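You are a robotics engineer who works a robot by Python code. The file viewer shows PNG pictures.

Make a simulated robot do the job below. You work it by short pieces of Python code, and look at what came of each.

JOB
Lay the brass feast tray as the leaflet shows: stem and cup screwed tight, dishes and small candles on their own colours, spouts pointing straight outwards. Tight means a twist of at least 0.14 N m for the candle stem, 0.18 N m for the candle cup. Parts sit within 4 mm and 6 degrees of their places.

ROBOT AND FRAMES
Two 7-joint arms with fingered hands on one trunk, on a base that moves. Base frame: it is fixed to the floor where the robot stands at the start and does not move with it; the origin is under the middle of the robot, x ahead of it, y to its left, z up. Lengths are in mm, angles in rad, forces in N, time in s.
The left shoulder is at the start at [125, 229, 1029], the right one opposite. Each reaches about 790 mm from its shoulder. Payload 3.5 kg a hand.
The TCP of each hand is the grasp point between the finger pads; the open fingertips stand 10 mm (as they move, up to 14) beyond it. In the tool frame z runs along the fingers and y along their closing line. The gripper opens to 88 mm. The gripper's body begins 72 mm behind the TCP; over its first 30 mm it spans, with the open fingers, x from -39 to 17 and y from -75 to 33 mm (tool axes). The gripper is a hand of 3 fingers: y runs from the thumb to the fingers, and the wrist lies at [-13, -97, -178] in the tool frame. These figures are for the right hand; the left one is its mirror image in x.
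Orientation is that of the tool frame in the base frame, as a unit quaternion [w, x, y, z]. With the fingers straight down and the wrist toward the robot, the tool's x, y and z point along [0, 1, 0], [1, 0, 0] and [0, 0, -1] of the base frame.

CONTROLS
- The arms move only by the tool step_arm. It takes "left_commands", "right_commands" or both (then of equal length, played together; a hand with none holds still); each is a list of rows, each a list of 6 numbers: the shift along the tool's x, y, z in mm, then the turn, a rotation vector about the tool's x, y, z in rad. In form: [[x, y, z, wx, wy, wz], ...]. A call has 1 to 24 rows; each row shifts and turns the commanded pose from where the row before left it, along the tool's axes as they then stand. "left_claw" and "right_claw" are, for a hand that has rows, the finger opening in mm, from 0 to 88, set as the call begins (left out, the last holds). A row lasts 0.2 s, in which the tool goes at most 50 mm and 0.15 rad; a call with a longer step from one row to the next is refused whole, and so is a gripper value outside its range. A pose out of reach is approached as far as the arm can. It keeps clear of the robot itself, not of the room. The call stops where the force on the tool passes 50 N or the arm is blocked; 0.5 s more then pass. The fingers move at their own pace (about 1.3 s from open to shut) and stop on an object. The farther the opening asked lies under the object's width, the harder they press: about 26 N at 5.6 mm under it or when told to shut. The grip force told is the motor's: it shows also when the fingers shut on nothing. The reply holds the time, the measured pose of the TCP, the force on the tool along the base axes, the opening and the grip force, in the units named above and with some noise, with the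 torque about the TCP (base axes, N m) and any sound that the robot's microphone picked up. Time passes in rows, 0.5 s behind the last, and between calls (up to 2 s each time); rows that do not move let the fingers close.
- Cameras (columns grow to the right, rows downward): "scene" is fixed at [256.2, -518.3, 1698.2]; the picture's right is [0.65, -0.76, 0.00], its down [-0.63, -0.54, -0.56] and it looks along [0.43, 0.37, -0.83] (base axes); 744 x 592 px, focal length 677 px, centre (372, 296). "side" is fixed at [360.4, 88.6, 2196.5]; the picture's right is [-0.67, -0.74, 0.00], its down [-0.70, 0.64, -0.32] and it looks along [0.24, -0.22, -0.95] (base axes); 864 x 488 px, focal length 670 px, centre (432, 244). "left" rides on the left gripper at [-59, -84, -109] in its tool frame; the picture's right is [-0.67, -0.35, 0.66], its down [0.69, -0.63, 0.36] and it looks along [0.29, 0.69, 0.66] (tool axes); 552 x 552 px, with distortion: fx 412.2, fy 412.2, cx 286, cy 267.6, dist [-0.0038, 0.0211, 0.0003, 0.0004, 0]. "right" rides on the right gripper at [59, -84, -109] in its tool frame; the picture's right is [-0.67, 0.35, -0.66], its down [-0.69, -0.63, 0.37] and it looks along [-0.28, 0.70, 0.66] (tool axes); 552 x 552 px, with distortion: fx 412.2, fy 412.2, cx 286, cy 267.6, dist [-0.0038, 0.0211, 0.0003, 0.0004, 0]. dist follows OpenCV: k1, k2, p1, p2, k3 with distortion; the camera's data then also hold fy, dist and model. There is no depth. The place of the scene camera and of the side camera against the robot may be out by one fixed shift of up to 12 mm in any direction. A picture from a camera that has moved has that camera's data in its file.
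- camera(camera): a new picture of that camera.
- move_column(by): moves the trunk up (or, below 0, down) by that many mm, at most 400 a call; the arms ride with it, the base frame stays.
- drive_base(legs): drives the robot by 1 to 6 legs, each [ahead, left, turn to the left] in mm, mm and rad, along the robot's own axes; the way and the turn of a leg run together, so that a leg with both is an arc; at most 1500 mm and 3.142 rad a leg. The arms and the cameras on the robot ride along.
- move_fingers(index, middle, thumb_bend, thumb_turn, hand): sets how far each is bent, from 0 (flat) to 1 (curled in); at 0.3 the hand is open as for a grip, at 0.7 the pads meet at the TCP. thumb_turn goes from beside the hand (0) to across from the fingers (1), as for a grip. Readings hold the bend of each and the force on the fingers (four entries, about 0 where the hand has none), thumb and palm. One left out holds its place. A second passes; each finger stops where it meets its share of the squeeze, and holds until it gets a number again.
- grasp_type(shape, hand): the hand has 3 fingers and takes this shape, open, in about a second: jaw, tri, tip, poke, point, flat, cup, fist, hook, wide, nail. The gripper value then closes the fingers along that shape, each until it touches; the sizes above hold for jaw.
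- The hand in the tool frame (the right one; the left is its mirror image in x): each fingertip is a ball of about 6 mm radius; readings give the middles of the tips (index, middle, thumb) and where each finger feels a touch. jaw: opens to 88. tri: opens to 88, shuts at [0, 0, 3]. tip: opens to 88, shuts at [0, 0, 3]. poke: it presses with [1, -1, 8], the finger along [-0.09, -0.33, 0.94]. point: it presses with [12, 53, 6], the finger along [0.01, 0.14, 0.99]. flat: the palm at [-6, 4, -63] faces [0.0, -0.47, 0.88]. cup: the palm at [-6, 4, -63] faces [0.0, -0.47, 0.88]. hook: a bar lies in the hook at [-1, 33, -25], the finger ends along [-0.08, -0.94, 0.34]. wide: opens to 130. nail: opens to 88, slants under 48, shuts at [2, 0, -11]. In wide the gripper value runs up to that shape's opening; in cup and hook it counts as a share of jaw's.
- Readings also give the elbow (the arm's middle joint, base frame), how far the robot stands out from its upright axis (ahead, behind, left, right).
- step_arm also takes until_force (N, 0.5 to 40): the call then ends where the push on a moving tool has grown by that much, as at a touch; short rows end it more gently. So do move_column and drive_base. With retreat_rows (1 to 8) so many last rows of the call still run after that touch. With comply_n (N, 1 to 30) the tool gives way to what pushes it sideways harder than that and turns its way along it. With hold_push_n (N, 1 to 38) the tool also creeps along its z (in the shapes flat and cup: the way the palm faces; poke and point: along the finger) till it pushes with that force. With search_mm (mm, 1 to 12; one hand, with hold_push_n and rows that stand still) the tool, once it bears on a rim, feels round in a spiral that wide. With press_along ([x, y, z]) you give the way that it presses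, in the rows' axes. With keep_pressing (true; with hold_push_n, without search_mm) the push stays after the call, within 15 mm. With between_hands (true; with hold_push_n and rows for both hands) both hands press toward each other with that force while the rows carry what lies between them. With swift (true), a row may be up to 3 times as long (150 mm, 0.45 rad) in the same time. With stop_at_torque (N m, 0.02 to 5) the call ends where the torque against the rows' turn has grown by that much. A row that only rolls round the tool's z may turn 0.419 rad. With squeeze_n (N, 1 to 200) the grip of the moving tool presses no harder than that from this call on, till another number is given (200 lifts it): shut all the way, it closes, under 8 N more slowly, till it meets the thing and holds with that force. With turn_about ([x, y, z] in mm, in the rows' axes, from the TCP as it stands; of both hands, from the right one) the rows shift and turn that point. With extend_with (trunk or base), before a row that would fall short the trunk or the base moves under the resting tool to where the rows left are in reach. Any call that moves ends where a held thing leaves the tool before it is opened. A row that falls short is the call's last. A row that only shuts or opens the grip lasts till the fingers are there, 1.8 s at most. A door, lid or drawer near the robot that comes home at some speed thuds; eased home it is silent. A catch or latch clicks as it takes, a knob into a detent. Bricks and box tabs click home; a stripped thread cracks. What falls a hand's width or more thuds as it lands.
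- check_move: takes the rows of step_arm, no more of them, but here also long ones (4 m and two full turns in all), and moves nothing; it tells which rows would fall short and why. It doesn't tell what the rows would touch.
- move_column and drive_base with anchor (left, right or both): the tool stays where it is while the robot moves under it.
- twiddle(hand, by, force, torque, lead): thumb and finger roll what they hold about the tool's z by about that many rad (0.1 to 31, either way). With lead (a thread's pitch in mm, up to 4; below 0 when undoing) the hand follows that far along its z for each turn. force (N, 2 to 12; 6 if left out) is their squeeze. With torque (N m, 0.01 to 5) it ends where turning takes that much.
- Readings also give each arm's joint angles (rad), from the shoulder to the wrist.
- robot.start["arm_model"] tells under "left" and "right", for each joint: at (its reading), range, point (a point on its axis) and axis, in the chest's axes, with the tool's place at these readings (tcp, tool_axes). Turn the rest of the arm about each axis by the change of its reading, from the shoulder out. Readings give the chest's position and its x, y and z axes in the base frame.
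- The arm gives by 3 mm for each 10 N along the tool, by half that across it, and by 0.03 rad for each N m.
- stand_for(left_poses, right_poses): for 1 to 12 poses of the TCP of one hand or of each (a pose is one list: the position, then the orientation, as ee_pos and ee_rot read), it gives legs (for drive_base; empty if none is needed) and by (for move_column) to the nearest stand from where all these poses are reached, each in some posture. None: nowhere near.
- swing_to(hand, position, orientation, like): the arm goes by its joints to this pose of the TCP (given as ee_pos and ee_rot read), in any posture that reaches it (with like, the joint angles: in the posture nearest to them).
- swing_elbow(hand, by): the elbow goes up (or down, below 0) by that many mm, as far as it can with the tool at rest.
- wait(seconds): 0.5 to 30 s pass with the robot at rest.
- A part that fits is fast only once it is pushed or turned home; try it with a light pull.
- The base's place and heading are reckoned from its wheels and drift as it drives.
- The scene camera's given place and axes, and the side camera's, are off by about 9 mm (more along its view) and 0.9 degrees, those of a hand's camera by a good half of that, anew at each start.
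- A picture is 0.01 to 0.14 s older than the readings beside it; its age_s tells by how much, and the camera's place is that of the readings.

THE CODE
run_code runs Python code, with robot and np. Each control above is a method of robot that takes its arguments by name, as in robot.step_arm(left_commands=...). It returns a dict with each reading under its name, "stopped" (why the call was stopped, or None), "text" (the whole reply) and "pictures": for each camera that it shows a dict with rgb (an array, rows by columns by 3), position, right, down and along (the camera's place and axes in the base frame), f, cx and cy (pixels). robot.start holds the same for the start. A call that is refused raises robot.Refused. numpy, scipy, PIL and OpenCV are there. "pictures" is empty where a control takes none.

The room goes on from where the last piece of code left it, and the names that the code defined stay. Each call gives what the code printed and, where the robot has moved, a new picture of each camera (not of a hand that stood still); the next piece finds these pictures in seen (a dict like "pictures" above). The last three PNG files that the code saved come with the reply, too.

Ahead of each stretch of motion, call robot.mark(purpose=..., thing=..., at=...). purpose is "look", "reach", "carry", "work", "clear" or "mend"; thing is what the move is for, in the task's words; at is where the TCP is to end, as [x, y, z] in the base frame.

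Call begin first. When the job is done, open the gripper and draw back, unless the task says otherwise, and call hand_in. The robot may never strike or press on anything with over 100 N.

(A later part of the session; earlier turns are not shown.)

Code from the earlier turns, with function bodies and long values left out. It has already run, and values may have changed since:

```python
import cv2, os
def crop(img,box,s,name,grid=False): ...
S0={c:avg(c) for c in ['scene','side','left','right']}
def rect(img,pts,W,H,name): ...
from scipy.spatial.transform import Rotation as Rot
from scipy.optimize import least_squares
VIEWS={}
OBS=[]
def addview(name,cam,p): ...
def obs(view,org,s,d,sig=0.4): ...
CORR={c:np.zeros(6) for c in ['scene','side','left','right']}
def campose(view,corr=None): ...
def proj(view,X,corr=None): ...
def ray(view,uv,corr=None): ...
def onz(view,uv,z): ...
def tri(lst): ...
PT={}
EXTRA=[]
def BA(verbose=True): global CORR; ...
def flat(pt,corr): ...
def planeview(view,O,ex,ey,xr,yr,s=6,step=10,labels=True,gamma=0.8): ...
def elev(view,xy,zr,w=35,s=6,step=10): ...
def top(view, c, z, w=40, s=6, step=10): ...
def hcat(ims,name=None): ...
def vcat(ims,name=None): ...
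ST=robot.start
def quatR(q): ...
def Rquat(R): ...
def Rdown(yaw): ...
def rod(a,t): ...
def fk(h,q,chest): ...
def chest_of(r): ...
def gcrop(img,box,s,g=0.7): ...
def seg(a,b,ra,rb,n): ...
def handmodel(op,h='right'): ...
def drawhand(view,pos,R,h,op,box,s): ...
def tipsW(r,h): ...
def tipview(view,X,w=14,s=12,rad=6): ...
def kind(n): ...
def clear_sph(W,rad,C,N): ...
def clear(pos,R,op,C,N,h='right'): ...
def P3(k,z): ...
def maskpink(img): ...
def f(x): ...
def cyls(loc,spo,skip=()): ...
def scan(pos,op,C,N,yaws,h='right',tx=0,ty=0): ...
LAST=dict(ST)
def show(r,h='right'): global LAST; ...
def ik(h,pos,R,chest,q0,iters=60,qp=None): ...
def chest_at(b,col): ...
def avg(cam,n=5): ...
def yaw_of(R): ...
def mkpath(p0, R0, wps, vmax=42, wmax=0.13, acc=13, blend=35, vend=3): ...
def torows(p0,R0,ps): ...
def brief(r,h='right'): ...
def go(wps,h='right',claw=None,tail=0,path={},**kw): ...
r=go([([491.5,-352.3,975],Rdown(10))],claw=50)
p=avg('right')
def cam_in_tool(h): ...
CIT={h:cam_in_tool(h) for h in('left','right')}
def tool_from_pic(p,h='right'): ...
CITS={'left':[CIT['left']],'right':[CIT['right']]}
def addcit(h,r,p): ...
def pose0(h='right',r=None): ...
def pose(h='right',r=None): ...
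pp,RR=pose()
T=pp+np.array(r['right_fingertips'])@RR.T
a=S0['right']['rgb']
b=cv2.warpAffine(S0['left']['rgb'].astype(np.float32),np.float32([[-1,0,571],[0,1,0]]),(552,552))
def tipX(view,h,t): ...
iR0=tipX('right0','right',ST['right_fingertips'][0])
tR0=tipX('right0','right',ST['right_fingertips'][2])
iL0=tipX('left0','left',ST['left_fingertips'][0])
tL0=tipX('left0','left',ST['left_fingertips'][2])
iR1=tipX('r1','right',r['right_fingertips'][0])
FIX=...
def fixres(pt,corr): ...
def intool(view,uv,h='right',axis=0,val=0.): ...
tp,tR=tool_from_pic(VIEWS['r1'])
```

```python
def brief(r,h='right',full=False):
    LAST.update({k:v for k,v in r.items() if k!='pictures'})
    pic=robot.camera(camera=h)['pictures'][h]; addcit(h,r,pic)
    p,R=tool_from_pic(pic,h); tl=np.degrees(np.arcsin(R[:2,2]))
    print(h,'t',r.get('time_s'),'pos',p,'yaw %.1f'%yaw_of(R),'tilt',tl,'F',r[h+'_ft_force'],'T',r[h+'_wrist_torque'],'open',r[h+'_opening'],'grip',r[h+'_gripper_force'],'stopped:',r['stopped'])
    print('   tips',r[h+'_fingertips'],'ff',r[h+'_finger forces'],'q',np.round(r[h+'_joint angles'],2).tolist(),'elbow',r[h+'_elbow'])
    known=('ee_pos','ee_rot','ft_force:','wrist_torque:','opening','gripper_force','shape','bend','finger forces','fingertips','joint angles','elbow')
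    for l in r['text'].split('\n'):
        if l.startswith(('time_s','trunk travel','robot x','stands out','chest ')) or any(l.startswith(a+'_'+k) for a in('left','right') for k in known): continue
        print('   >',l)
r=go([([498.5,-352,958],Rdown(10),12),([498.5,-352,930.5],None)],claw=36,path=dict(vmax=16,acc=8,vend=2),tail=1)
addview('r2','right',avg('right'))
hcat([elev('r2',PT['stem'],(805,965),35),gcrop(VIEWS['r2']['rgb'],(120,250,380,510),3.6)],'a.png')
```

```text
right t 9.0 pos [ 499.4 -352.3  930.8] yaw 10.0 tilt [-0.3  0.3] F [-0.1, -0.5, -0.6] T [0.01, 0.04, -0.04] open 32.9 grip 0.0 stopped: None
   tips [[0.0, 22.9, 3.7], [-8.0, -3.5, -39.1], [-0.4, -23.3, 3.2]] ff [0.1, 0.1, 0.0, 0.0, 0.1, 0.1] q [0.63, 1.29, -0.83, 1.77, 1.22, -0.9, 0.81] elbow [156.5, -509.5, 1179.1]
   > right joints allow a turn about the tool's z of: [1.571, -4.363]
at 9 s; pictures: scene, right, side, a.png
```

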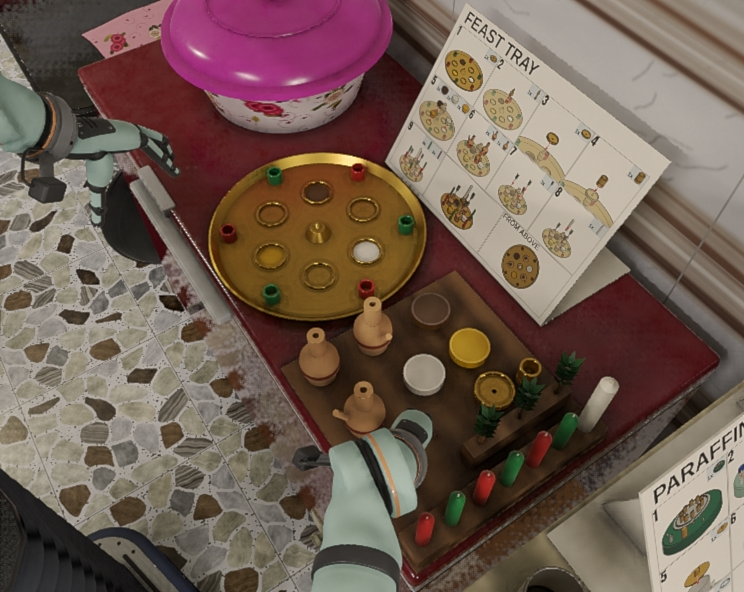

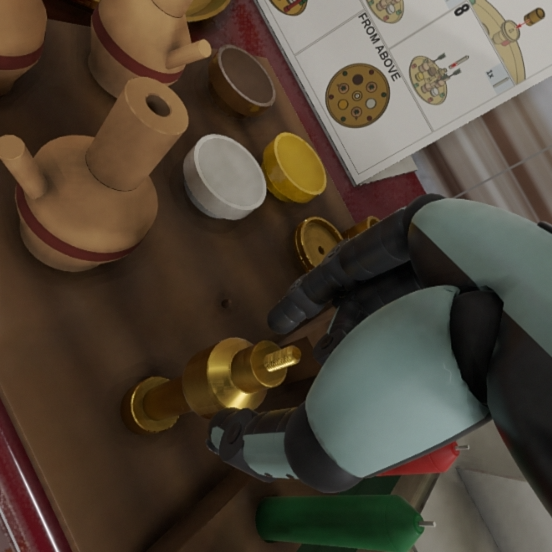

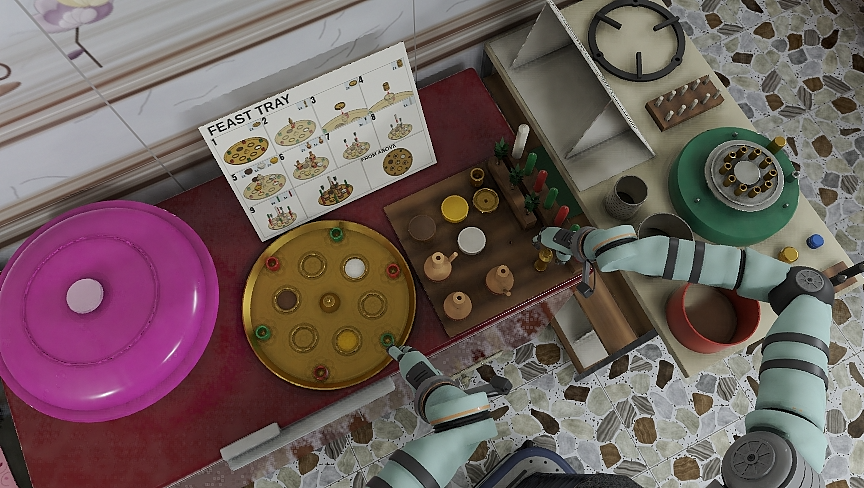

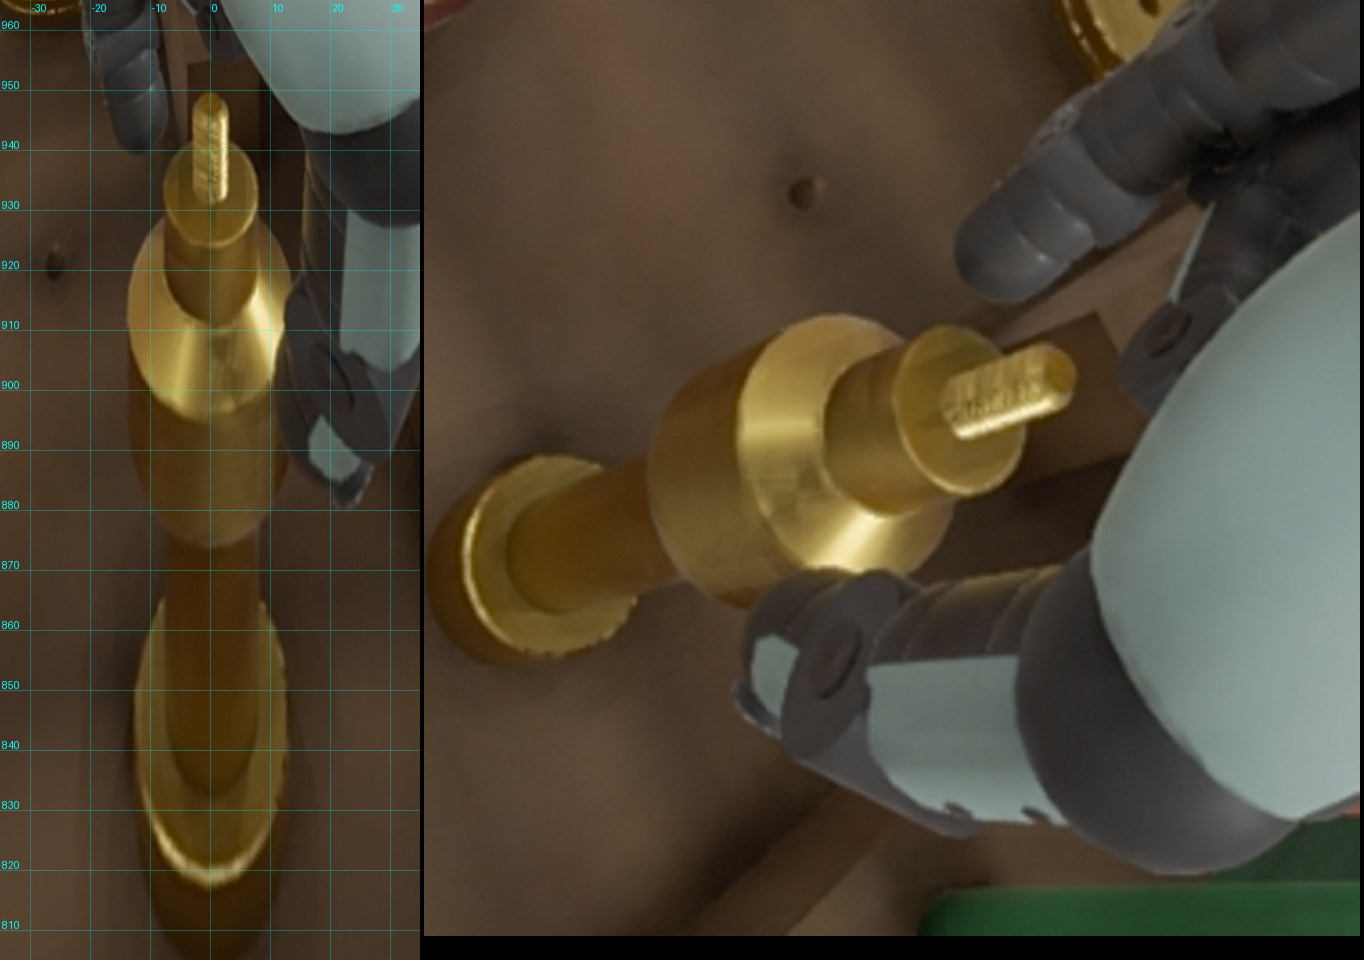

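```python
obs('r2',(120,250),3.6,dict(stem=(1054-424,368),knot=(805-424,193)),0.6)
obs('r2',(0,0),1,dict(jB=(157,105),dW=(231,171.5),dY=(300,164.5),dB=(246,76.5)),0.8)
r=robot.step_arm(right_commands=[[0]*6],right_claw=0,squeeze_n=20); brief(r)
addview('r3','right',avg('right'))
hcat([elev('r3',PT['stem'],(805,965),35),gcrop(VIEWS['r3']['rgb'],(120,250,380,510),3.6)],'a.png')
```

```text
right t 10.7 pos [ 499.7 -353.5  929.5] yaw 10.0 tilt [-0.2  0.3] F [0.7, -0.4, 0.5] T [0.0, -0.03, -0.02] open 6.6 grip 19.8 stopped: None
   tips [[1.3, 8.6, 4.0], [-7.5, -3.0, -45.2], [-0.1, -11.6, 2.2]] ff [19.6, 0.1, 0.0, 0.0, 18.8, 0.0] q [0.63, 1.29, -0.83, 1.76, 1.22, -0.9, 0.81] elbow [158.8, -508.4, 1179.7]
   > left_mean force: [-0.31, -0.07, -0.26]
   > right_mean force: [0.31, -0.16, 0.36]
   > right_touch: [[0.2, 5.9, 4.6], -, [-1.3, -8.4, 1.6]]
   > right joints allow a turn about the tool's z of: [1.571, -4.363]
at 11 s; pictures: scene, right, side, a.png
```

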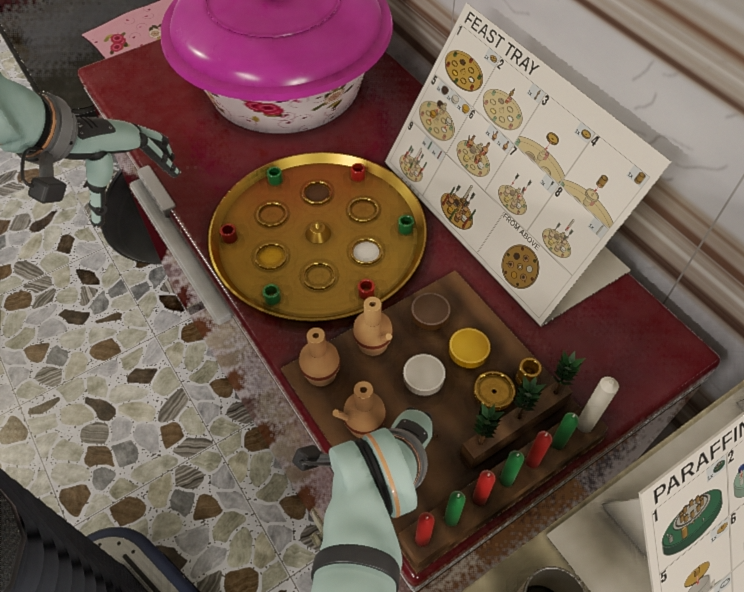

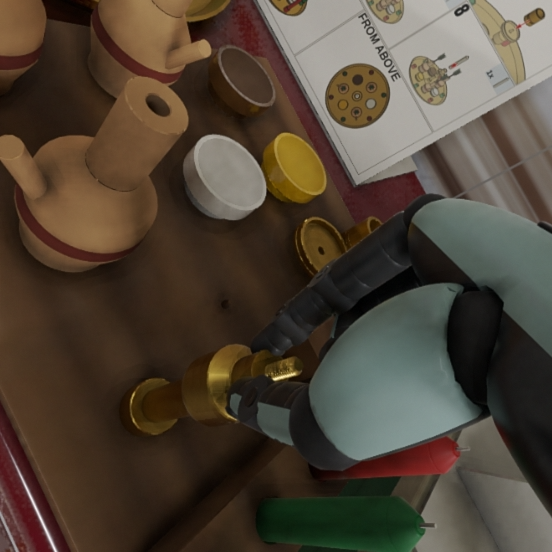

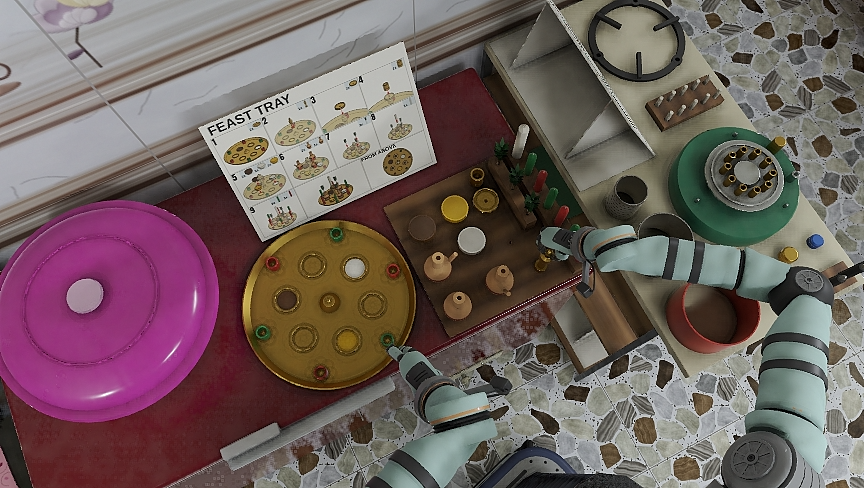

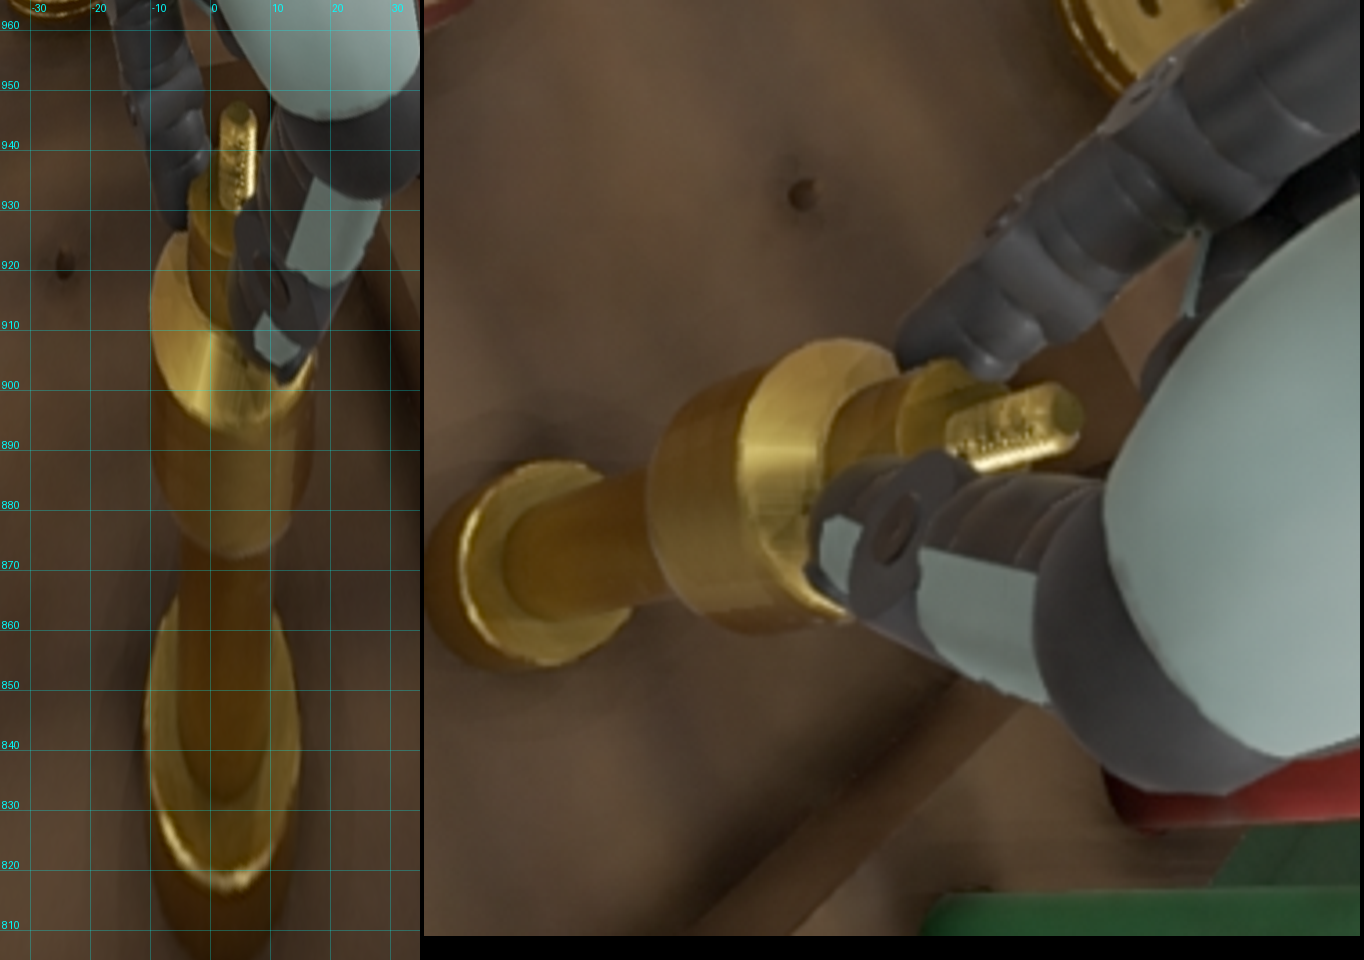

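```python
robot.mark(purpose="carry",thing="candle stem",at=[737,27,950])
r=go([([499.5,-353,1000],None,45),([448,-257,1065],Rdown(10))],path=dict(vmax=35,acc=9),tail=2)
addview('r4','right',avg('right')); addview('scene4','scene',avg('scene',3)); addview('side4','side',avg('side',3))
gcrop(VIEWS['r4']['rgb'],(0,0,552,552),2.5,0.8).save('a.png')
```

```text
right t 13.2 pos [ 448.1 -255.7 1065.8] yaw 9.8 tilt [ 0.2 -0.1] F [0.3, 0.3, -1.9] T [-0.04, 0.01, 0.0] open 6.4 grip 19.6 stopped: None
   tips [[1.2, 7.7, 3.2], [-6.8, -3.9, -49.3], [0.2, -13.0, 2.4]] ff [19.0, 0.0, 0.0, 0.1, 18.6, 0.0] q [0.9, 1.4, -0.8, 2.22, 1.43, -1.38, 1.33] elbow [174.3, -508.0, 1241.0]
   > left_mean force: [-0.03, -0.04, 0.29]
   > right_mean force: [-0.09, -0.01, -2.47]
   > right_touch: [[0.2, 5.6, 4.6], -, [-0.8, -9.6, 2.5]]
   > right joints allow a turn about the tool's z of: [1.047, -2.094]
at 13 s; pictures: scene, right, side, a.png
```

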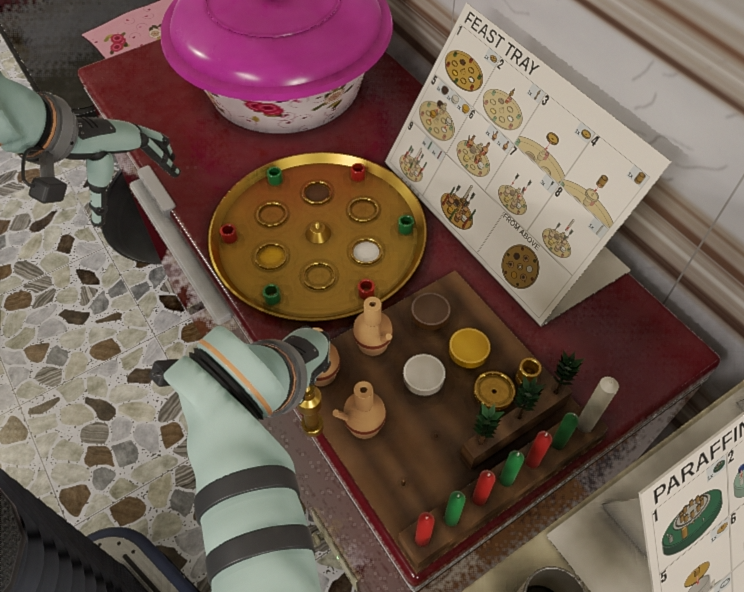

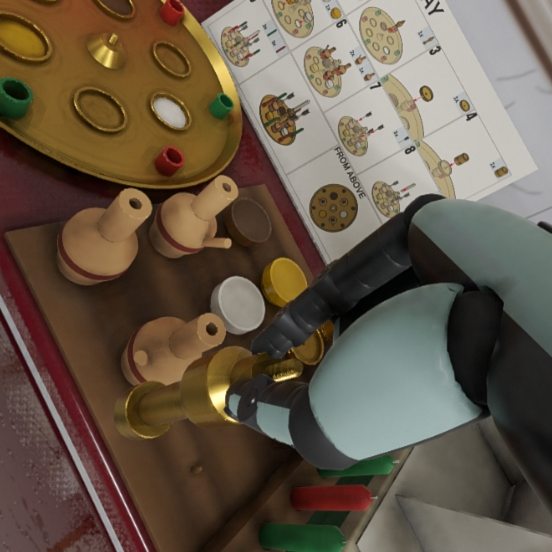

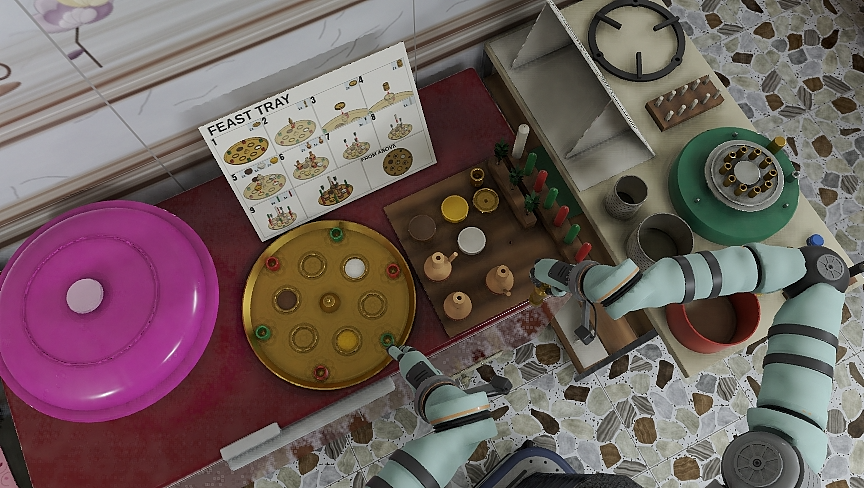

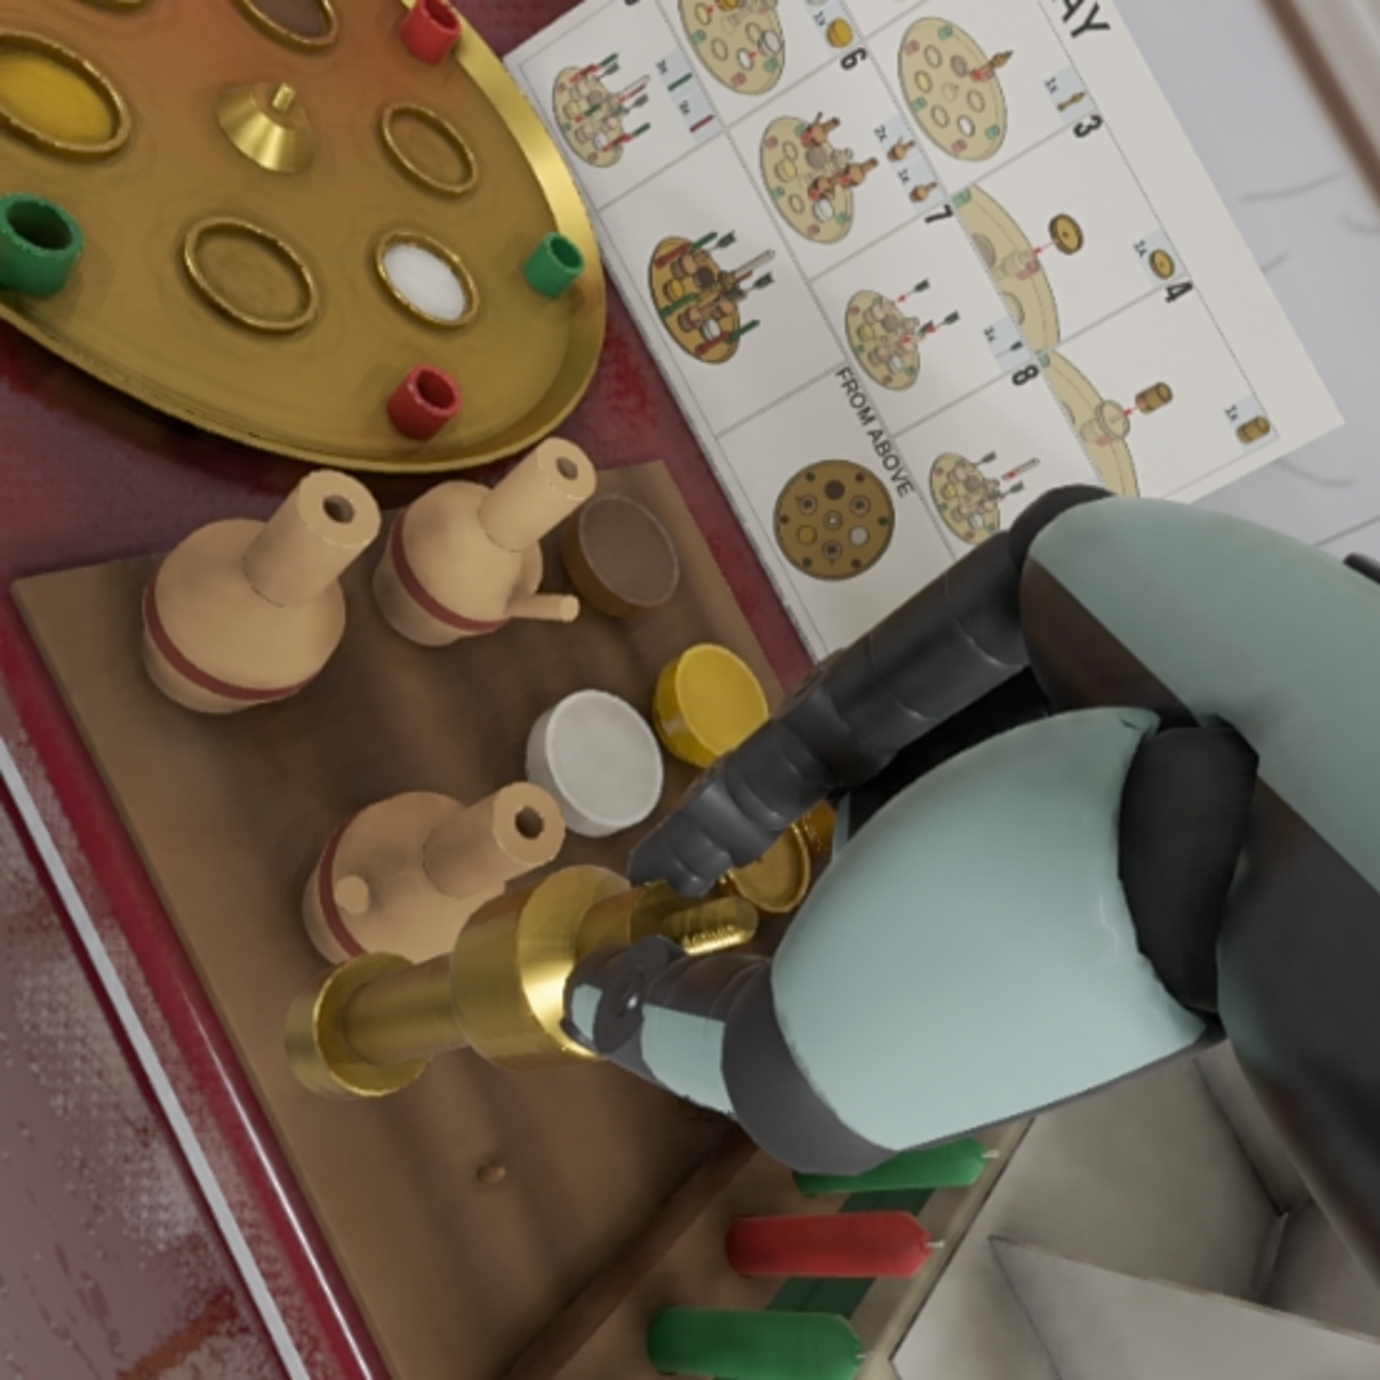

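```python
obs('r4',(0,0),2.5,dict(jA=(568,467),jP=(339,508),jB=(529,824),spA=(569,608),spB=(350,894),dB=(631,551),dW=(604,763),R2=(434,390),G2=(564,254),G3=(41,226),R1=(438,14),stud=(286,91),rP=(429,148),rW=(427,278),rWY=(251,275),bc1=(662,461),bc2=(12,582),lBL=(503,60),lTR=(1346,424),c2=(868,1357),c3=(941,1244),c4=(996,1154)),0.6)
r=robot.drive_base(legs=[[268,182,0.1745]]); brief(r); brief(r,'left'); print(r['robot x, y, heading'],r['chest position'],r['stands out'])
addview('r5','right',avg('right')); addview('l5','left',avg('left')); addview('scene5','scene',avg('scene',3)); addview('side5','side',avg('side',3))
gcrop(VIEWS['r5']['rgb'],(0,0,552,552),2.5,0.8).save('a.png'); gcrop(VIEWS['l5']['rgb'],(0,0,552,552),2,0.8).save('b.png')
```

```text
right t 16.0 pos [ 737.2   28.8 1065.4] yaw 19.9 tilt [ 0.2 -0.2] F [0.0, 0.5, -1.7] T [-0.01, -0.01, 0.01] open 6.5 grip 20.0 stopped: None
   tips [[1.2, 7.7, 3.2], [-7.0, -1.8, -48.6], [1.9, -11.4, 2.1]] ff [19.9, 0.0, 0.1, 0.1, 18.9, 0.0] q [0.9, 1.4, -0.8, 2.22, 1.43, -1.38, 1.33] elbow [513.3, -269.3, 1244.9]
   > right_touch: [[0.5, 5.5, 4.2], -, [0.9, -9.7, 2.6]]
left t 16.0 pos [ 709.4  296.2 1155.7] yaw 10.1 tilt [-0.2  0.1] F [0.2, -0.3, 0.3] T [-0.02, -0.01, -0.03] open 87.7 grip 0.1 stopped: None
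   tips [[-5.2, 48.5, 2.0], [8.7, 49.5, 3.4], [-0.6, -49.1, 0.3]] ff [0.1, 0.0, 0.0, 0.1, 0.0, 0.0] q [1.96, 0.76, -1.54, 1.9, 1.75, -1.59, 2.1] elbow [505.8, 552.6, 1391.4]
   > right_touch: [[0.5, 5.5, 4.2], -, [0.9, -9.7, 2.6]]
[250.4, 202.1, 0.177] [240.9, 199.3, 1244.0] [532.0, 256.0, 362.0, 575.0]
at 16 s; pictures: scene, right, left, side, a.png, b.png
```

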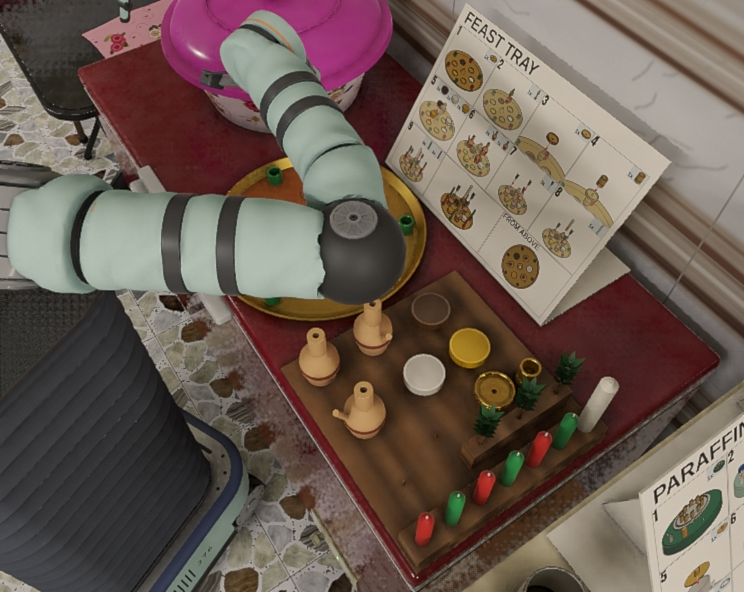

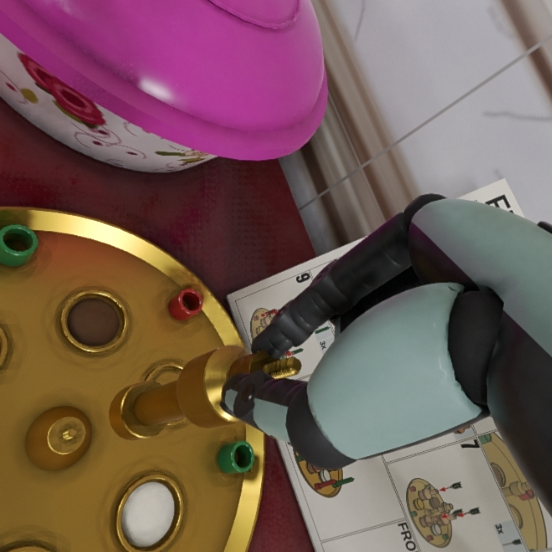

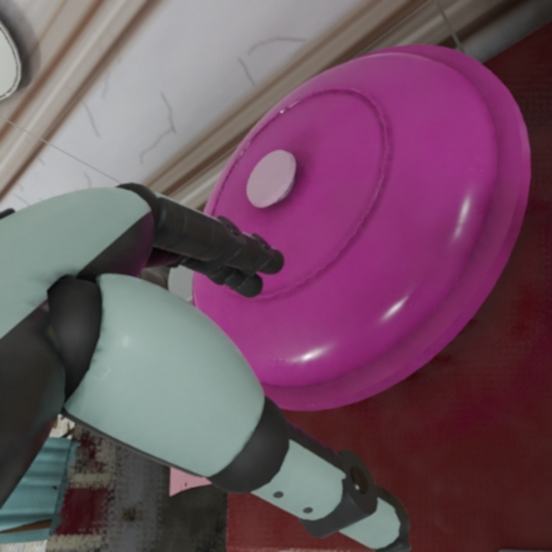

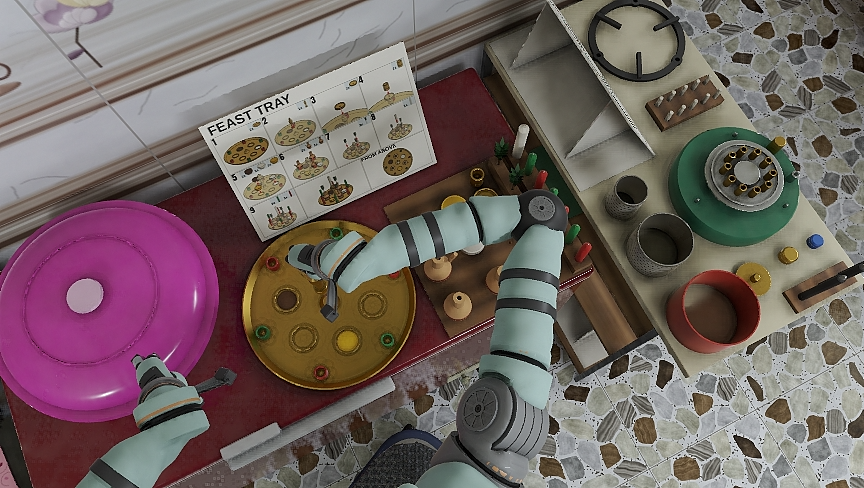

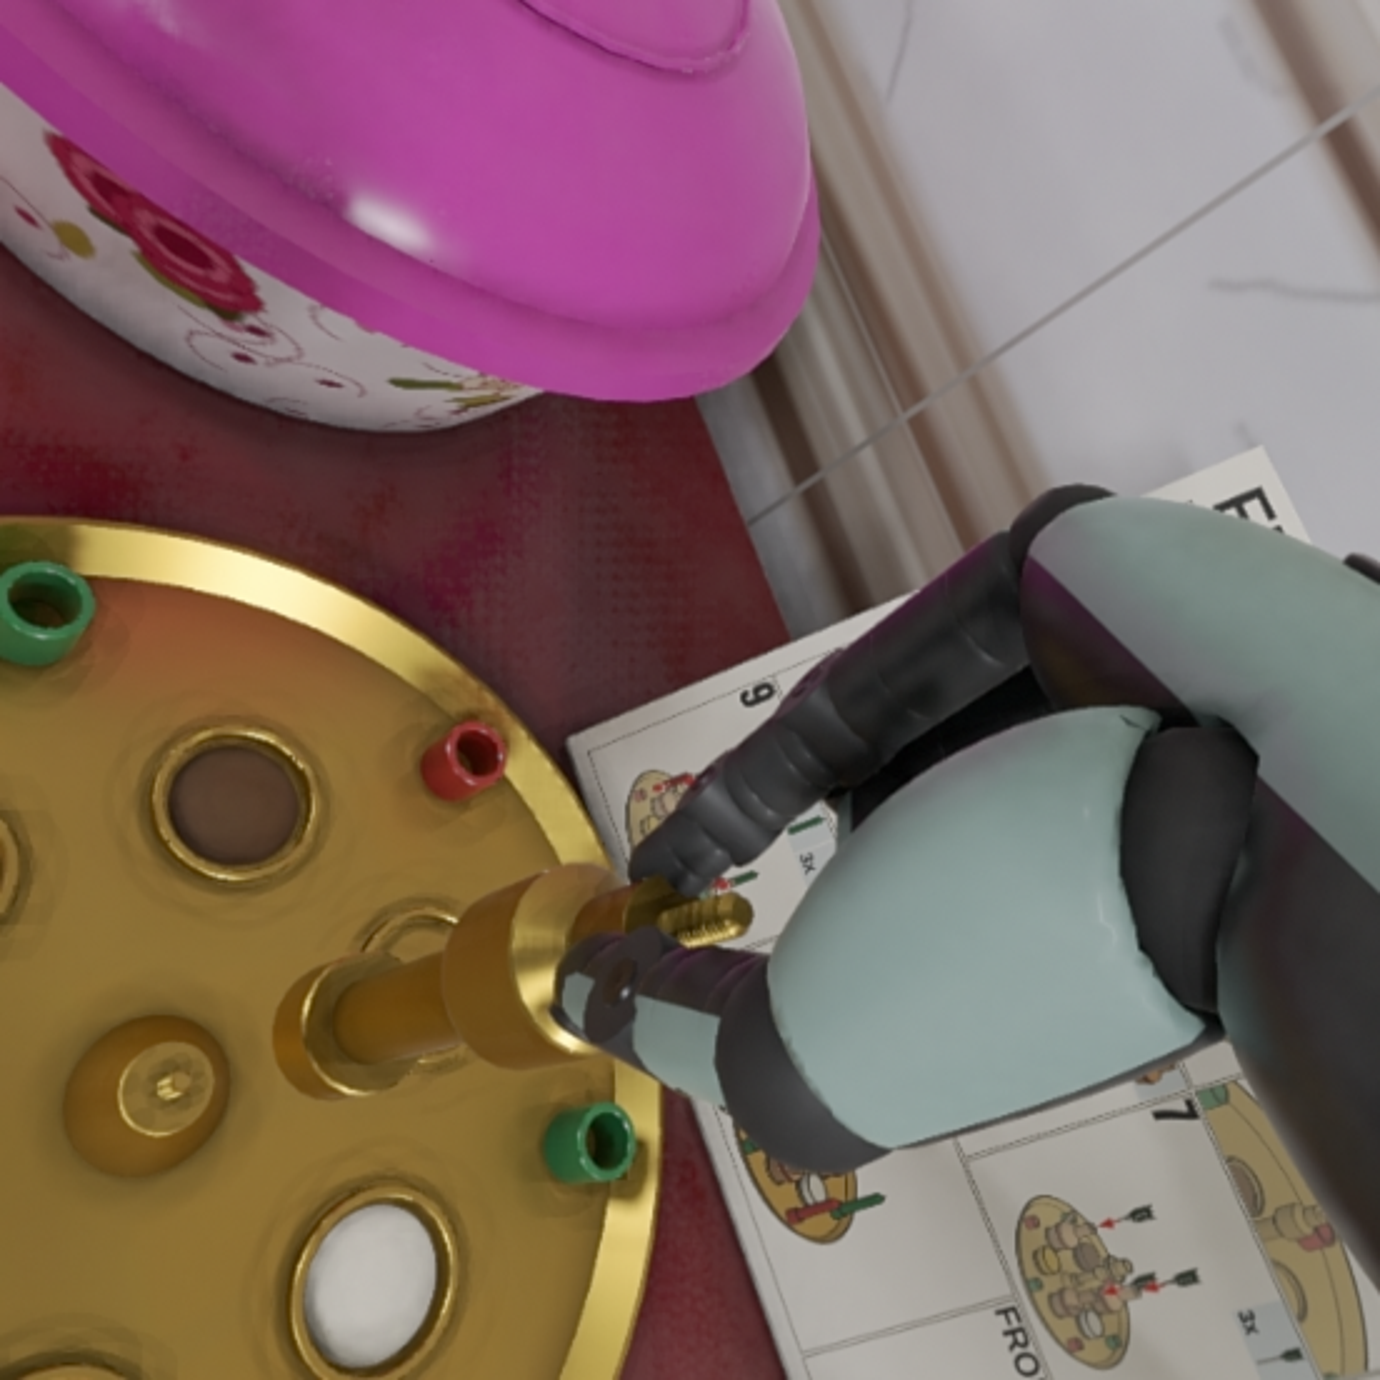

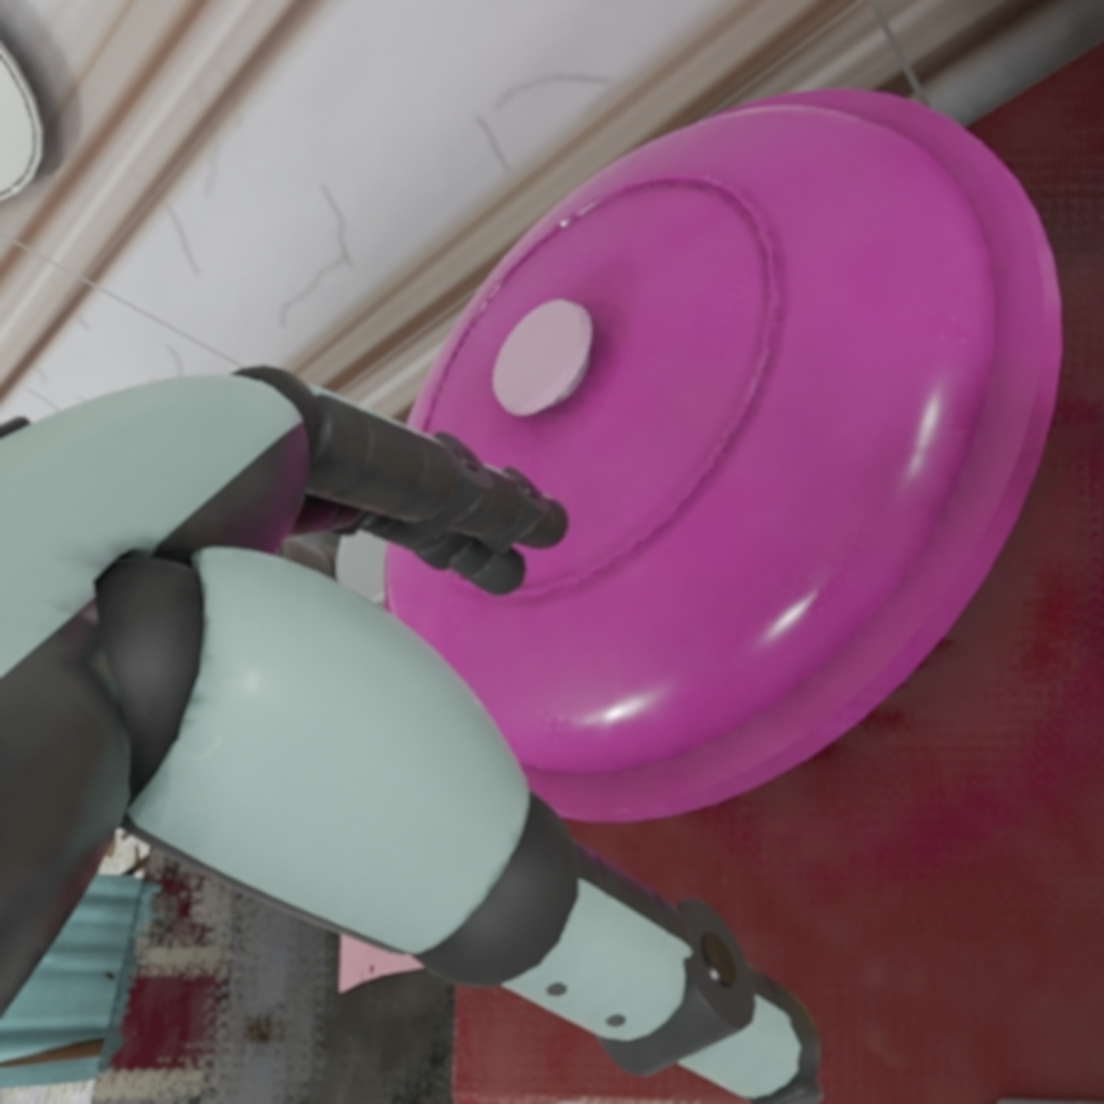

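```python
OLD=['scene0','side0','left0','right0','scene1','side1','r1','scene2','side2','r2','r3','r4','scene4','side4']
CORR['D']=np.zeros(3)
def Dmat(corr):
    D=(corr or CORR)['D']; c,s_=np.cos(D[2]),np.sin(D[2]); R=np.array([[c,-s_,0],[s_,c,0],[0,0,1]]); o=np.array([700,-100,0.]); return R,o-R@o+[D[0],D[1],0]
for k,V in VIEWS.items(): V['name']=k
_addview=addview
def addview(name,cam,p):
    _addview(name,cam,p); VIEWS[name]['name']=name
def campose(view,corr=None):
    V=VIEWS[view] if isinstance(view,str) else view; corr=corr or CORR
    c=corr[V['cam']]; p,R=V['pos']+V['R']@c[:3], V['R']@Rot.from_rotvec(c[3:]).as_matrix()
    if 'v_'+V['name'] in corr:
        e=corr['v_'+V['name']]; p=p+e[:3]; R=Rot.from_rotvec(e[3:]).as_matrix()@R
    if V['cam'] in('scene','side') or V['name'] in OLD:
        A,t=Dmat(corr); p=A@p+t; R=A@R
    return p,R
def fixres(pt,corr):
    A,t=Dmat(corr); out=[]
    for v,X,uv,sg in FIX:
        X=A@X+t if v in OLD else X
        if 'v_'+v in corr: X=X+corr['v_'+v][:3]
        out.append((proj(v,X,corr)-uv)/sg)
    return out
EXTRA[:]=[flat,fixres]
def BA(verbose=True):
    cnt={}
    for o in OBS: cnt.setdefault(o[1],set()).add(o[0])
    names=sorted(k for k in cnt if len(cnt[k])>1)
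    X0=[PT[n] if n in PT else tri([(o[0],o[2]) for o in OBS if o[1]==n]) for n in names]
    byv={}
    for o in OBS:
        if o[1] in names: byv.setdefault(o[0],[]).append(o)
    SG={c:np.array([7,7,9,.01,.01,.01]) if c in('scene','side') else np.array([3,3,5,.0055,.0055,.0055]) for c in['scene','side','left','right']}
    SG['D']=np.array([15,15,.02])
    for v in byv:
        if VIEWS[v]['cam'] in('left','right'): SG['v_'+v]=np.array([.6,.6,.6,.0015,.0015,.0015])
    keys=list(SG); idx=np.cumsum([0]+[len(SG[k]) for k in keys]); nc=idx[-1]
    arr={v:([names.index(o[1]) for o in os_],np.array([o[2] for o in os_]),np.array([o[3] for o in os_])[:,None]) for v,os_ in byv.items()}
    def un(x): return {k:x[idx[i]:idx[i+1]]*SG[k] for i,k in enumerate(keys)},x[nc:].reshape(-1,3)
    def res(x):
        corr,X=un(x); r=[((proj(v,X[i],corr)-uv)/sg).ravel() for v,(i,uv,sg) in arr.items()]+[x[:nc]]
        pt=dict(zip(names,X))
        for e in EXTRA: r.append(np.ravel(e(pt,corr)))
        return np.concatenate(r)
    x0=np.concatenate([CORR.get(k,0*SG[k])/SG[k] for k in keys]+[np.ravel(X0)])
    s=least_squares(res,x0,loss='soft_l1',f_scale=2,max_nfev=25)
    corr,X=un(s.x); CORR.update(corr); PT.update(dict(zip(names,X)))
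    if verbose:
        for c in['scene','side','left','right']: print(c,CORR[c][:3],np.degrees(CORR[c][3:]).round(2).tolist())
        print('D',CORR['D'][:2],np.degrees(CORR['D'][2]).round(2),'rms',np.sqrt(np.mean(s.fun**2)).round(2),{k[2:]:CORR[k][:3].round(1).tolist() for k in keys if k[:2]=='v_'})
        for v,os_ in byv.items():
            for o in os_:
                e=proj(v,PT[o[1]])-o[2]
                if np.linalg.norm(e)>2.8*o[3]: print('  big',v,o[1],e)
    return s
obs('r5',(0,0),2.5,dict(G1=(47,601),R1=(476,752),G2=(603,1141),rB=(234,804),rW=(374,1283),stud=(180,1084),lBL=(566,740),lTL=(1264,446)),0.6)
s=BA()
for k in['stud','rB','rW','G1','R3','pan','cup','bc1']: print(k,PT[k])
pl,Rl=pose('left'); rows=torows(pl,Rl,mkpath(pl,Rl,[([700,175,960],Rdown(-75),60),([700,170,850],None)]))
print(len(rows),robot.check_move(left_commands=rows)['text'])
```

```text
scene [ 1.4 -0.8 -7.8] [-0.07, -0.69, -0.41]
side [1.7 4.  0.5] [-0.34, 0.08, -0.3]
left [-2.1 -1.7  9.1] [0.34, -0.11, -0.2]
right [ 4.8 -5.   5.5] [0.48, 0.19, 0.32]
D [ 1.  -0.2] 0.2 rms 0.64 {'left0': [0.0, 0.1, -0.1], 'right0': [-0.0, 0.2, 0.1], 'r1': [0.2, -0.1, -0.0], 'r2': [0.1, -0.5, 0.1], 'r4': [0.1, 0.4, -0.1], 'r5': [-0.0, 0.0, 0.2]}
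  big side0 stem [ 0.6 -1. ]
  big r1 s1 [-1.7 -0.1]
  big r4 dW [ 0.1 -2.1]
stud [738.4  28.  853.9]
rB [801.7  91.1 831. ]
rW [761.6 -59.1 830.9]
G1 [776.9 169.4 848.8]
R3 [634.9 131.9 848.9]
pan [ 686.1 -366.7  843.4]
cup [ 737.9 -387.7  866.1]
bc1 [ 825.2 -192.9  831.4]
18 every row is in reach
left fingertips at the last pose, as now bent (base frame): [[708.0, 121.0, 850.0], [722.0, 124.0, 849.0], [687.0, 218.0, 851.0]]
at 16 s; pictures: scene, side
```

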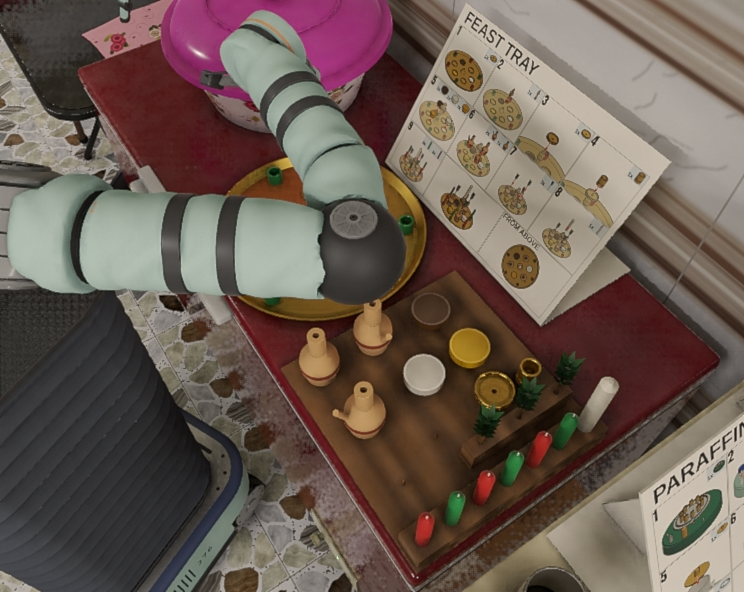

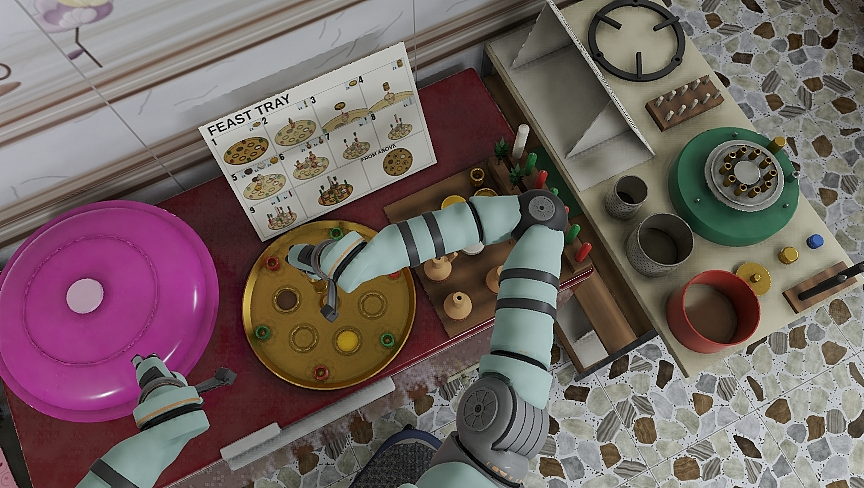

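```python
def go2(wl,wr,cl=None,cr=None,pl={},pr={},dl=0,dr=0,tail=0,**kw):
    a=pose('left');b=pose('right'); Z=[[0.]*6]
    L=Z*dl+torows(*a,mkpath(*a,wl,**pl)); R=Z*dr+torows(*b,mkpath(*b,wr,**pr)); n=max(len(L),len(R))+tail
    L+=Z*(n-len(L)); R+=Z*(n-len(R))
    if cl is not None: kw['left_claw']=cl
    if cr is not None: kw['right_claw']=cr
    while L:
        r=robot.step_arm(left_commands=L[:24],right_commands=R[:24],**kw); L=L[24:];R=R[24:]
        if r['stopped']: break
    brief(r,'left'); brief(r,'right'); return r
r=go2([([703,166,950],Rdown(-75),60),([703,163,850],None)],[([738.4,28,968],Rdown(20))],cl=3,pr=dict(vmax=14,acc=4,vend=1),dr=4)
addview('r6','right',avg('right')); addview('l6','left',avg('left')); addview('scene6','scene',avg('scene',3)); addview('side6','side',avg('side',3))
hcat([gcrop(VIEWS['r6']['rgb'],(0,200,350,552),2.6,0.8),gcrop(VIEWS['l6']['rgb'],(0,0,350,352),2.6,0.8)],'a.png')
```

```text
left t 20.5 pos [704.7 163.7 851.8] yaw -74.7 tilt [-0.   0.1] F [-0.1, 0.4, -0.2] T [0.01, 0.0, 0.03] open 3.5 grip 0.0 stopped: None
   tips [[-4.7, 7.1, 3.0], [9.3, 8.0, 3.8], [-0.1, -7.4, 2.9]] ff [0.1, 0.1, 0.1, 0.0, 0.0, 0.0] q [1.2, 0.24, -1.43, 1.17, 1.69, -0.77, -0.24] elbow [523.6, 477.0, 1127.7]
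   > right_touch: [[-0.7, 5.1, 3.6], -, [-0.2, -7.9, 2.1]]
   > left joints allow a turn about the tool's z of: [0.698, -0.175]
   > right joints allow a turn about the tool's z of: [1.047, -4.887]
right t 20.5 pos [738.5  28.7 968.5] yaw 20.0 tilt [ 0.2 -0.1] F [-0.5, 0.0, -2.2] T [0.02, 0.0, 0.01] open 5.3 grip 19.8 stopped: None
   tips [[1.0, 8.8, 4.5], [-7.0, -1.8, -48.6], [1.6, -11.4, 2.3]] ff [16.4, 0.1, 0.0, 0.0, 17.6, 0.1] q [0.7, 1.27, -0.87, 2.14, 1.09, -1.24, 1.32] elbow [505.9, -264.8, 1184.5]
   > right_touch: [[-0.7, 5.1, 3.6], -, [-0.2, -7.9, 2.1]]
   > left joints allow a turn about the tool's z of: [0.698, -0.175]
   > right joints allow a turn about the tool's z of: [1.047, -4.887]
at 20 s; pictures: scene, right, left, side, a.png
```

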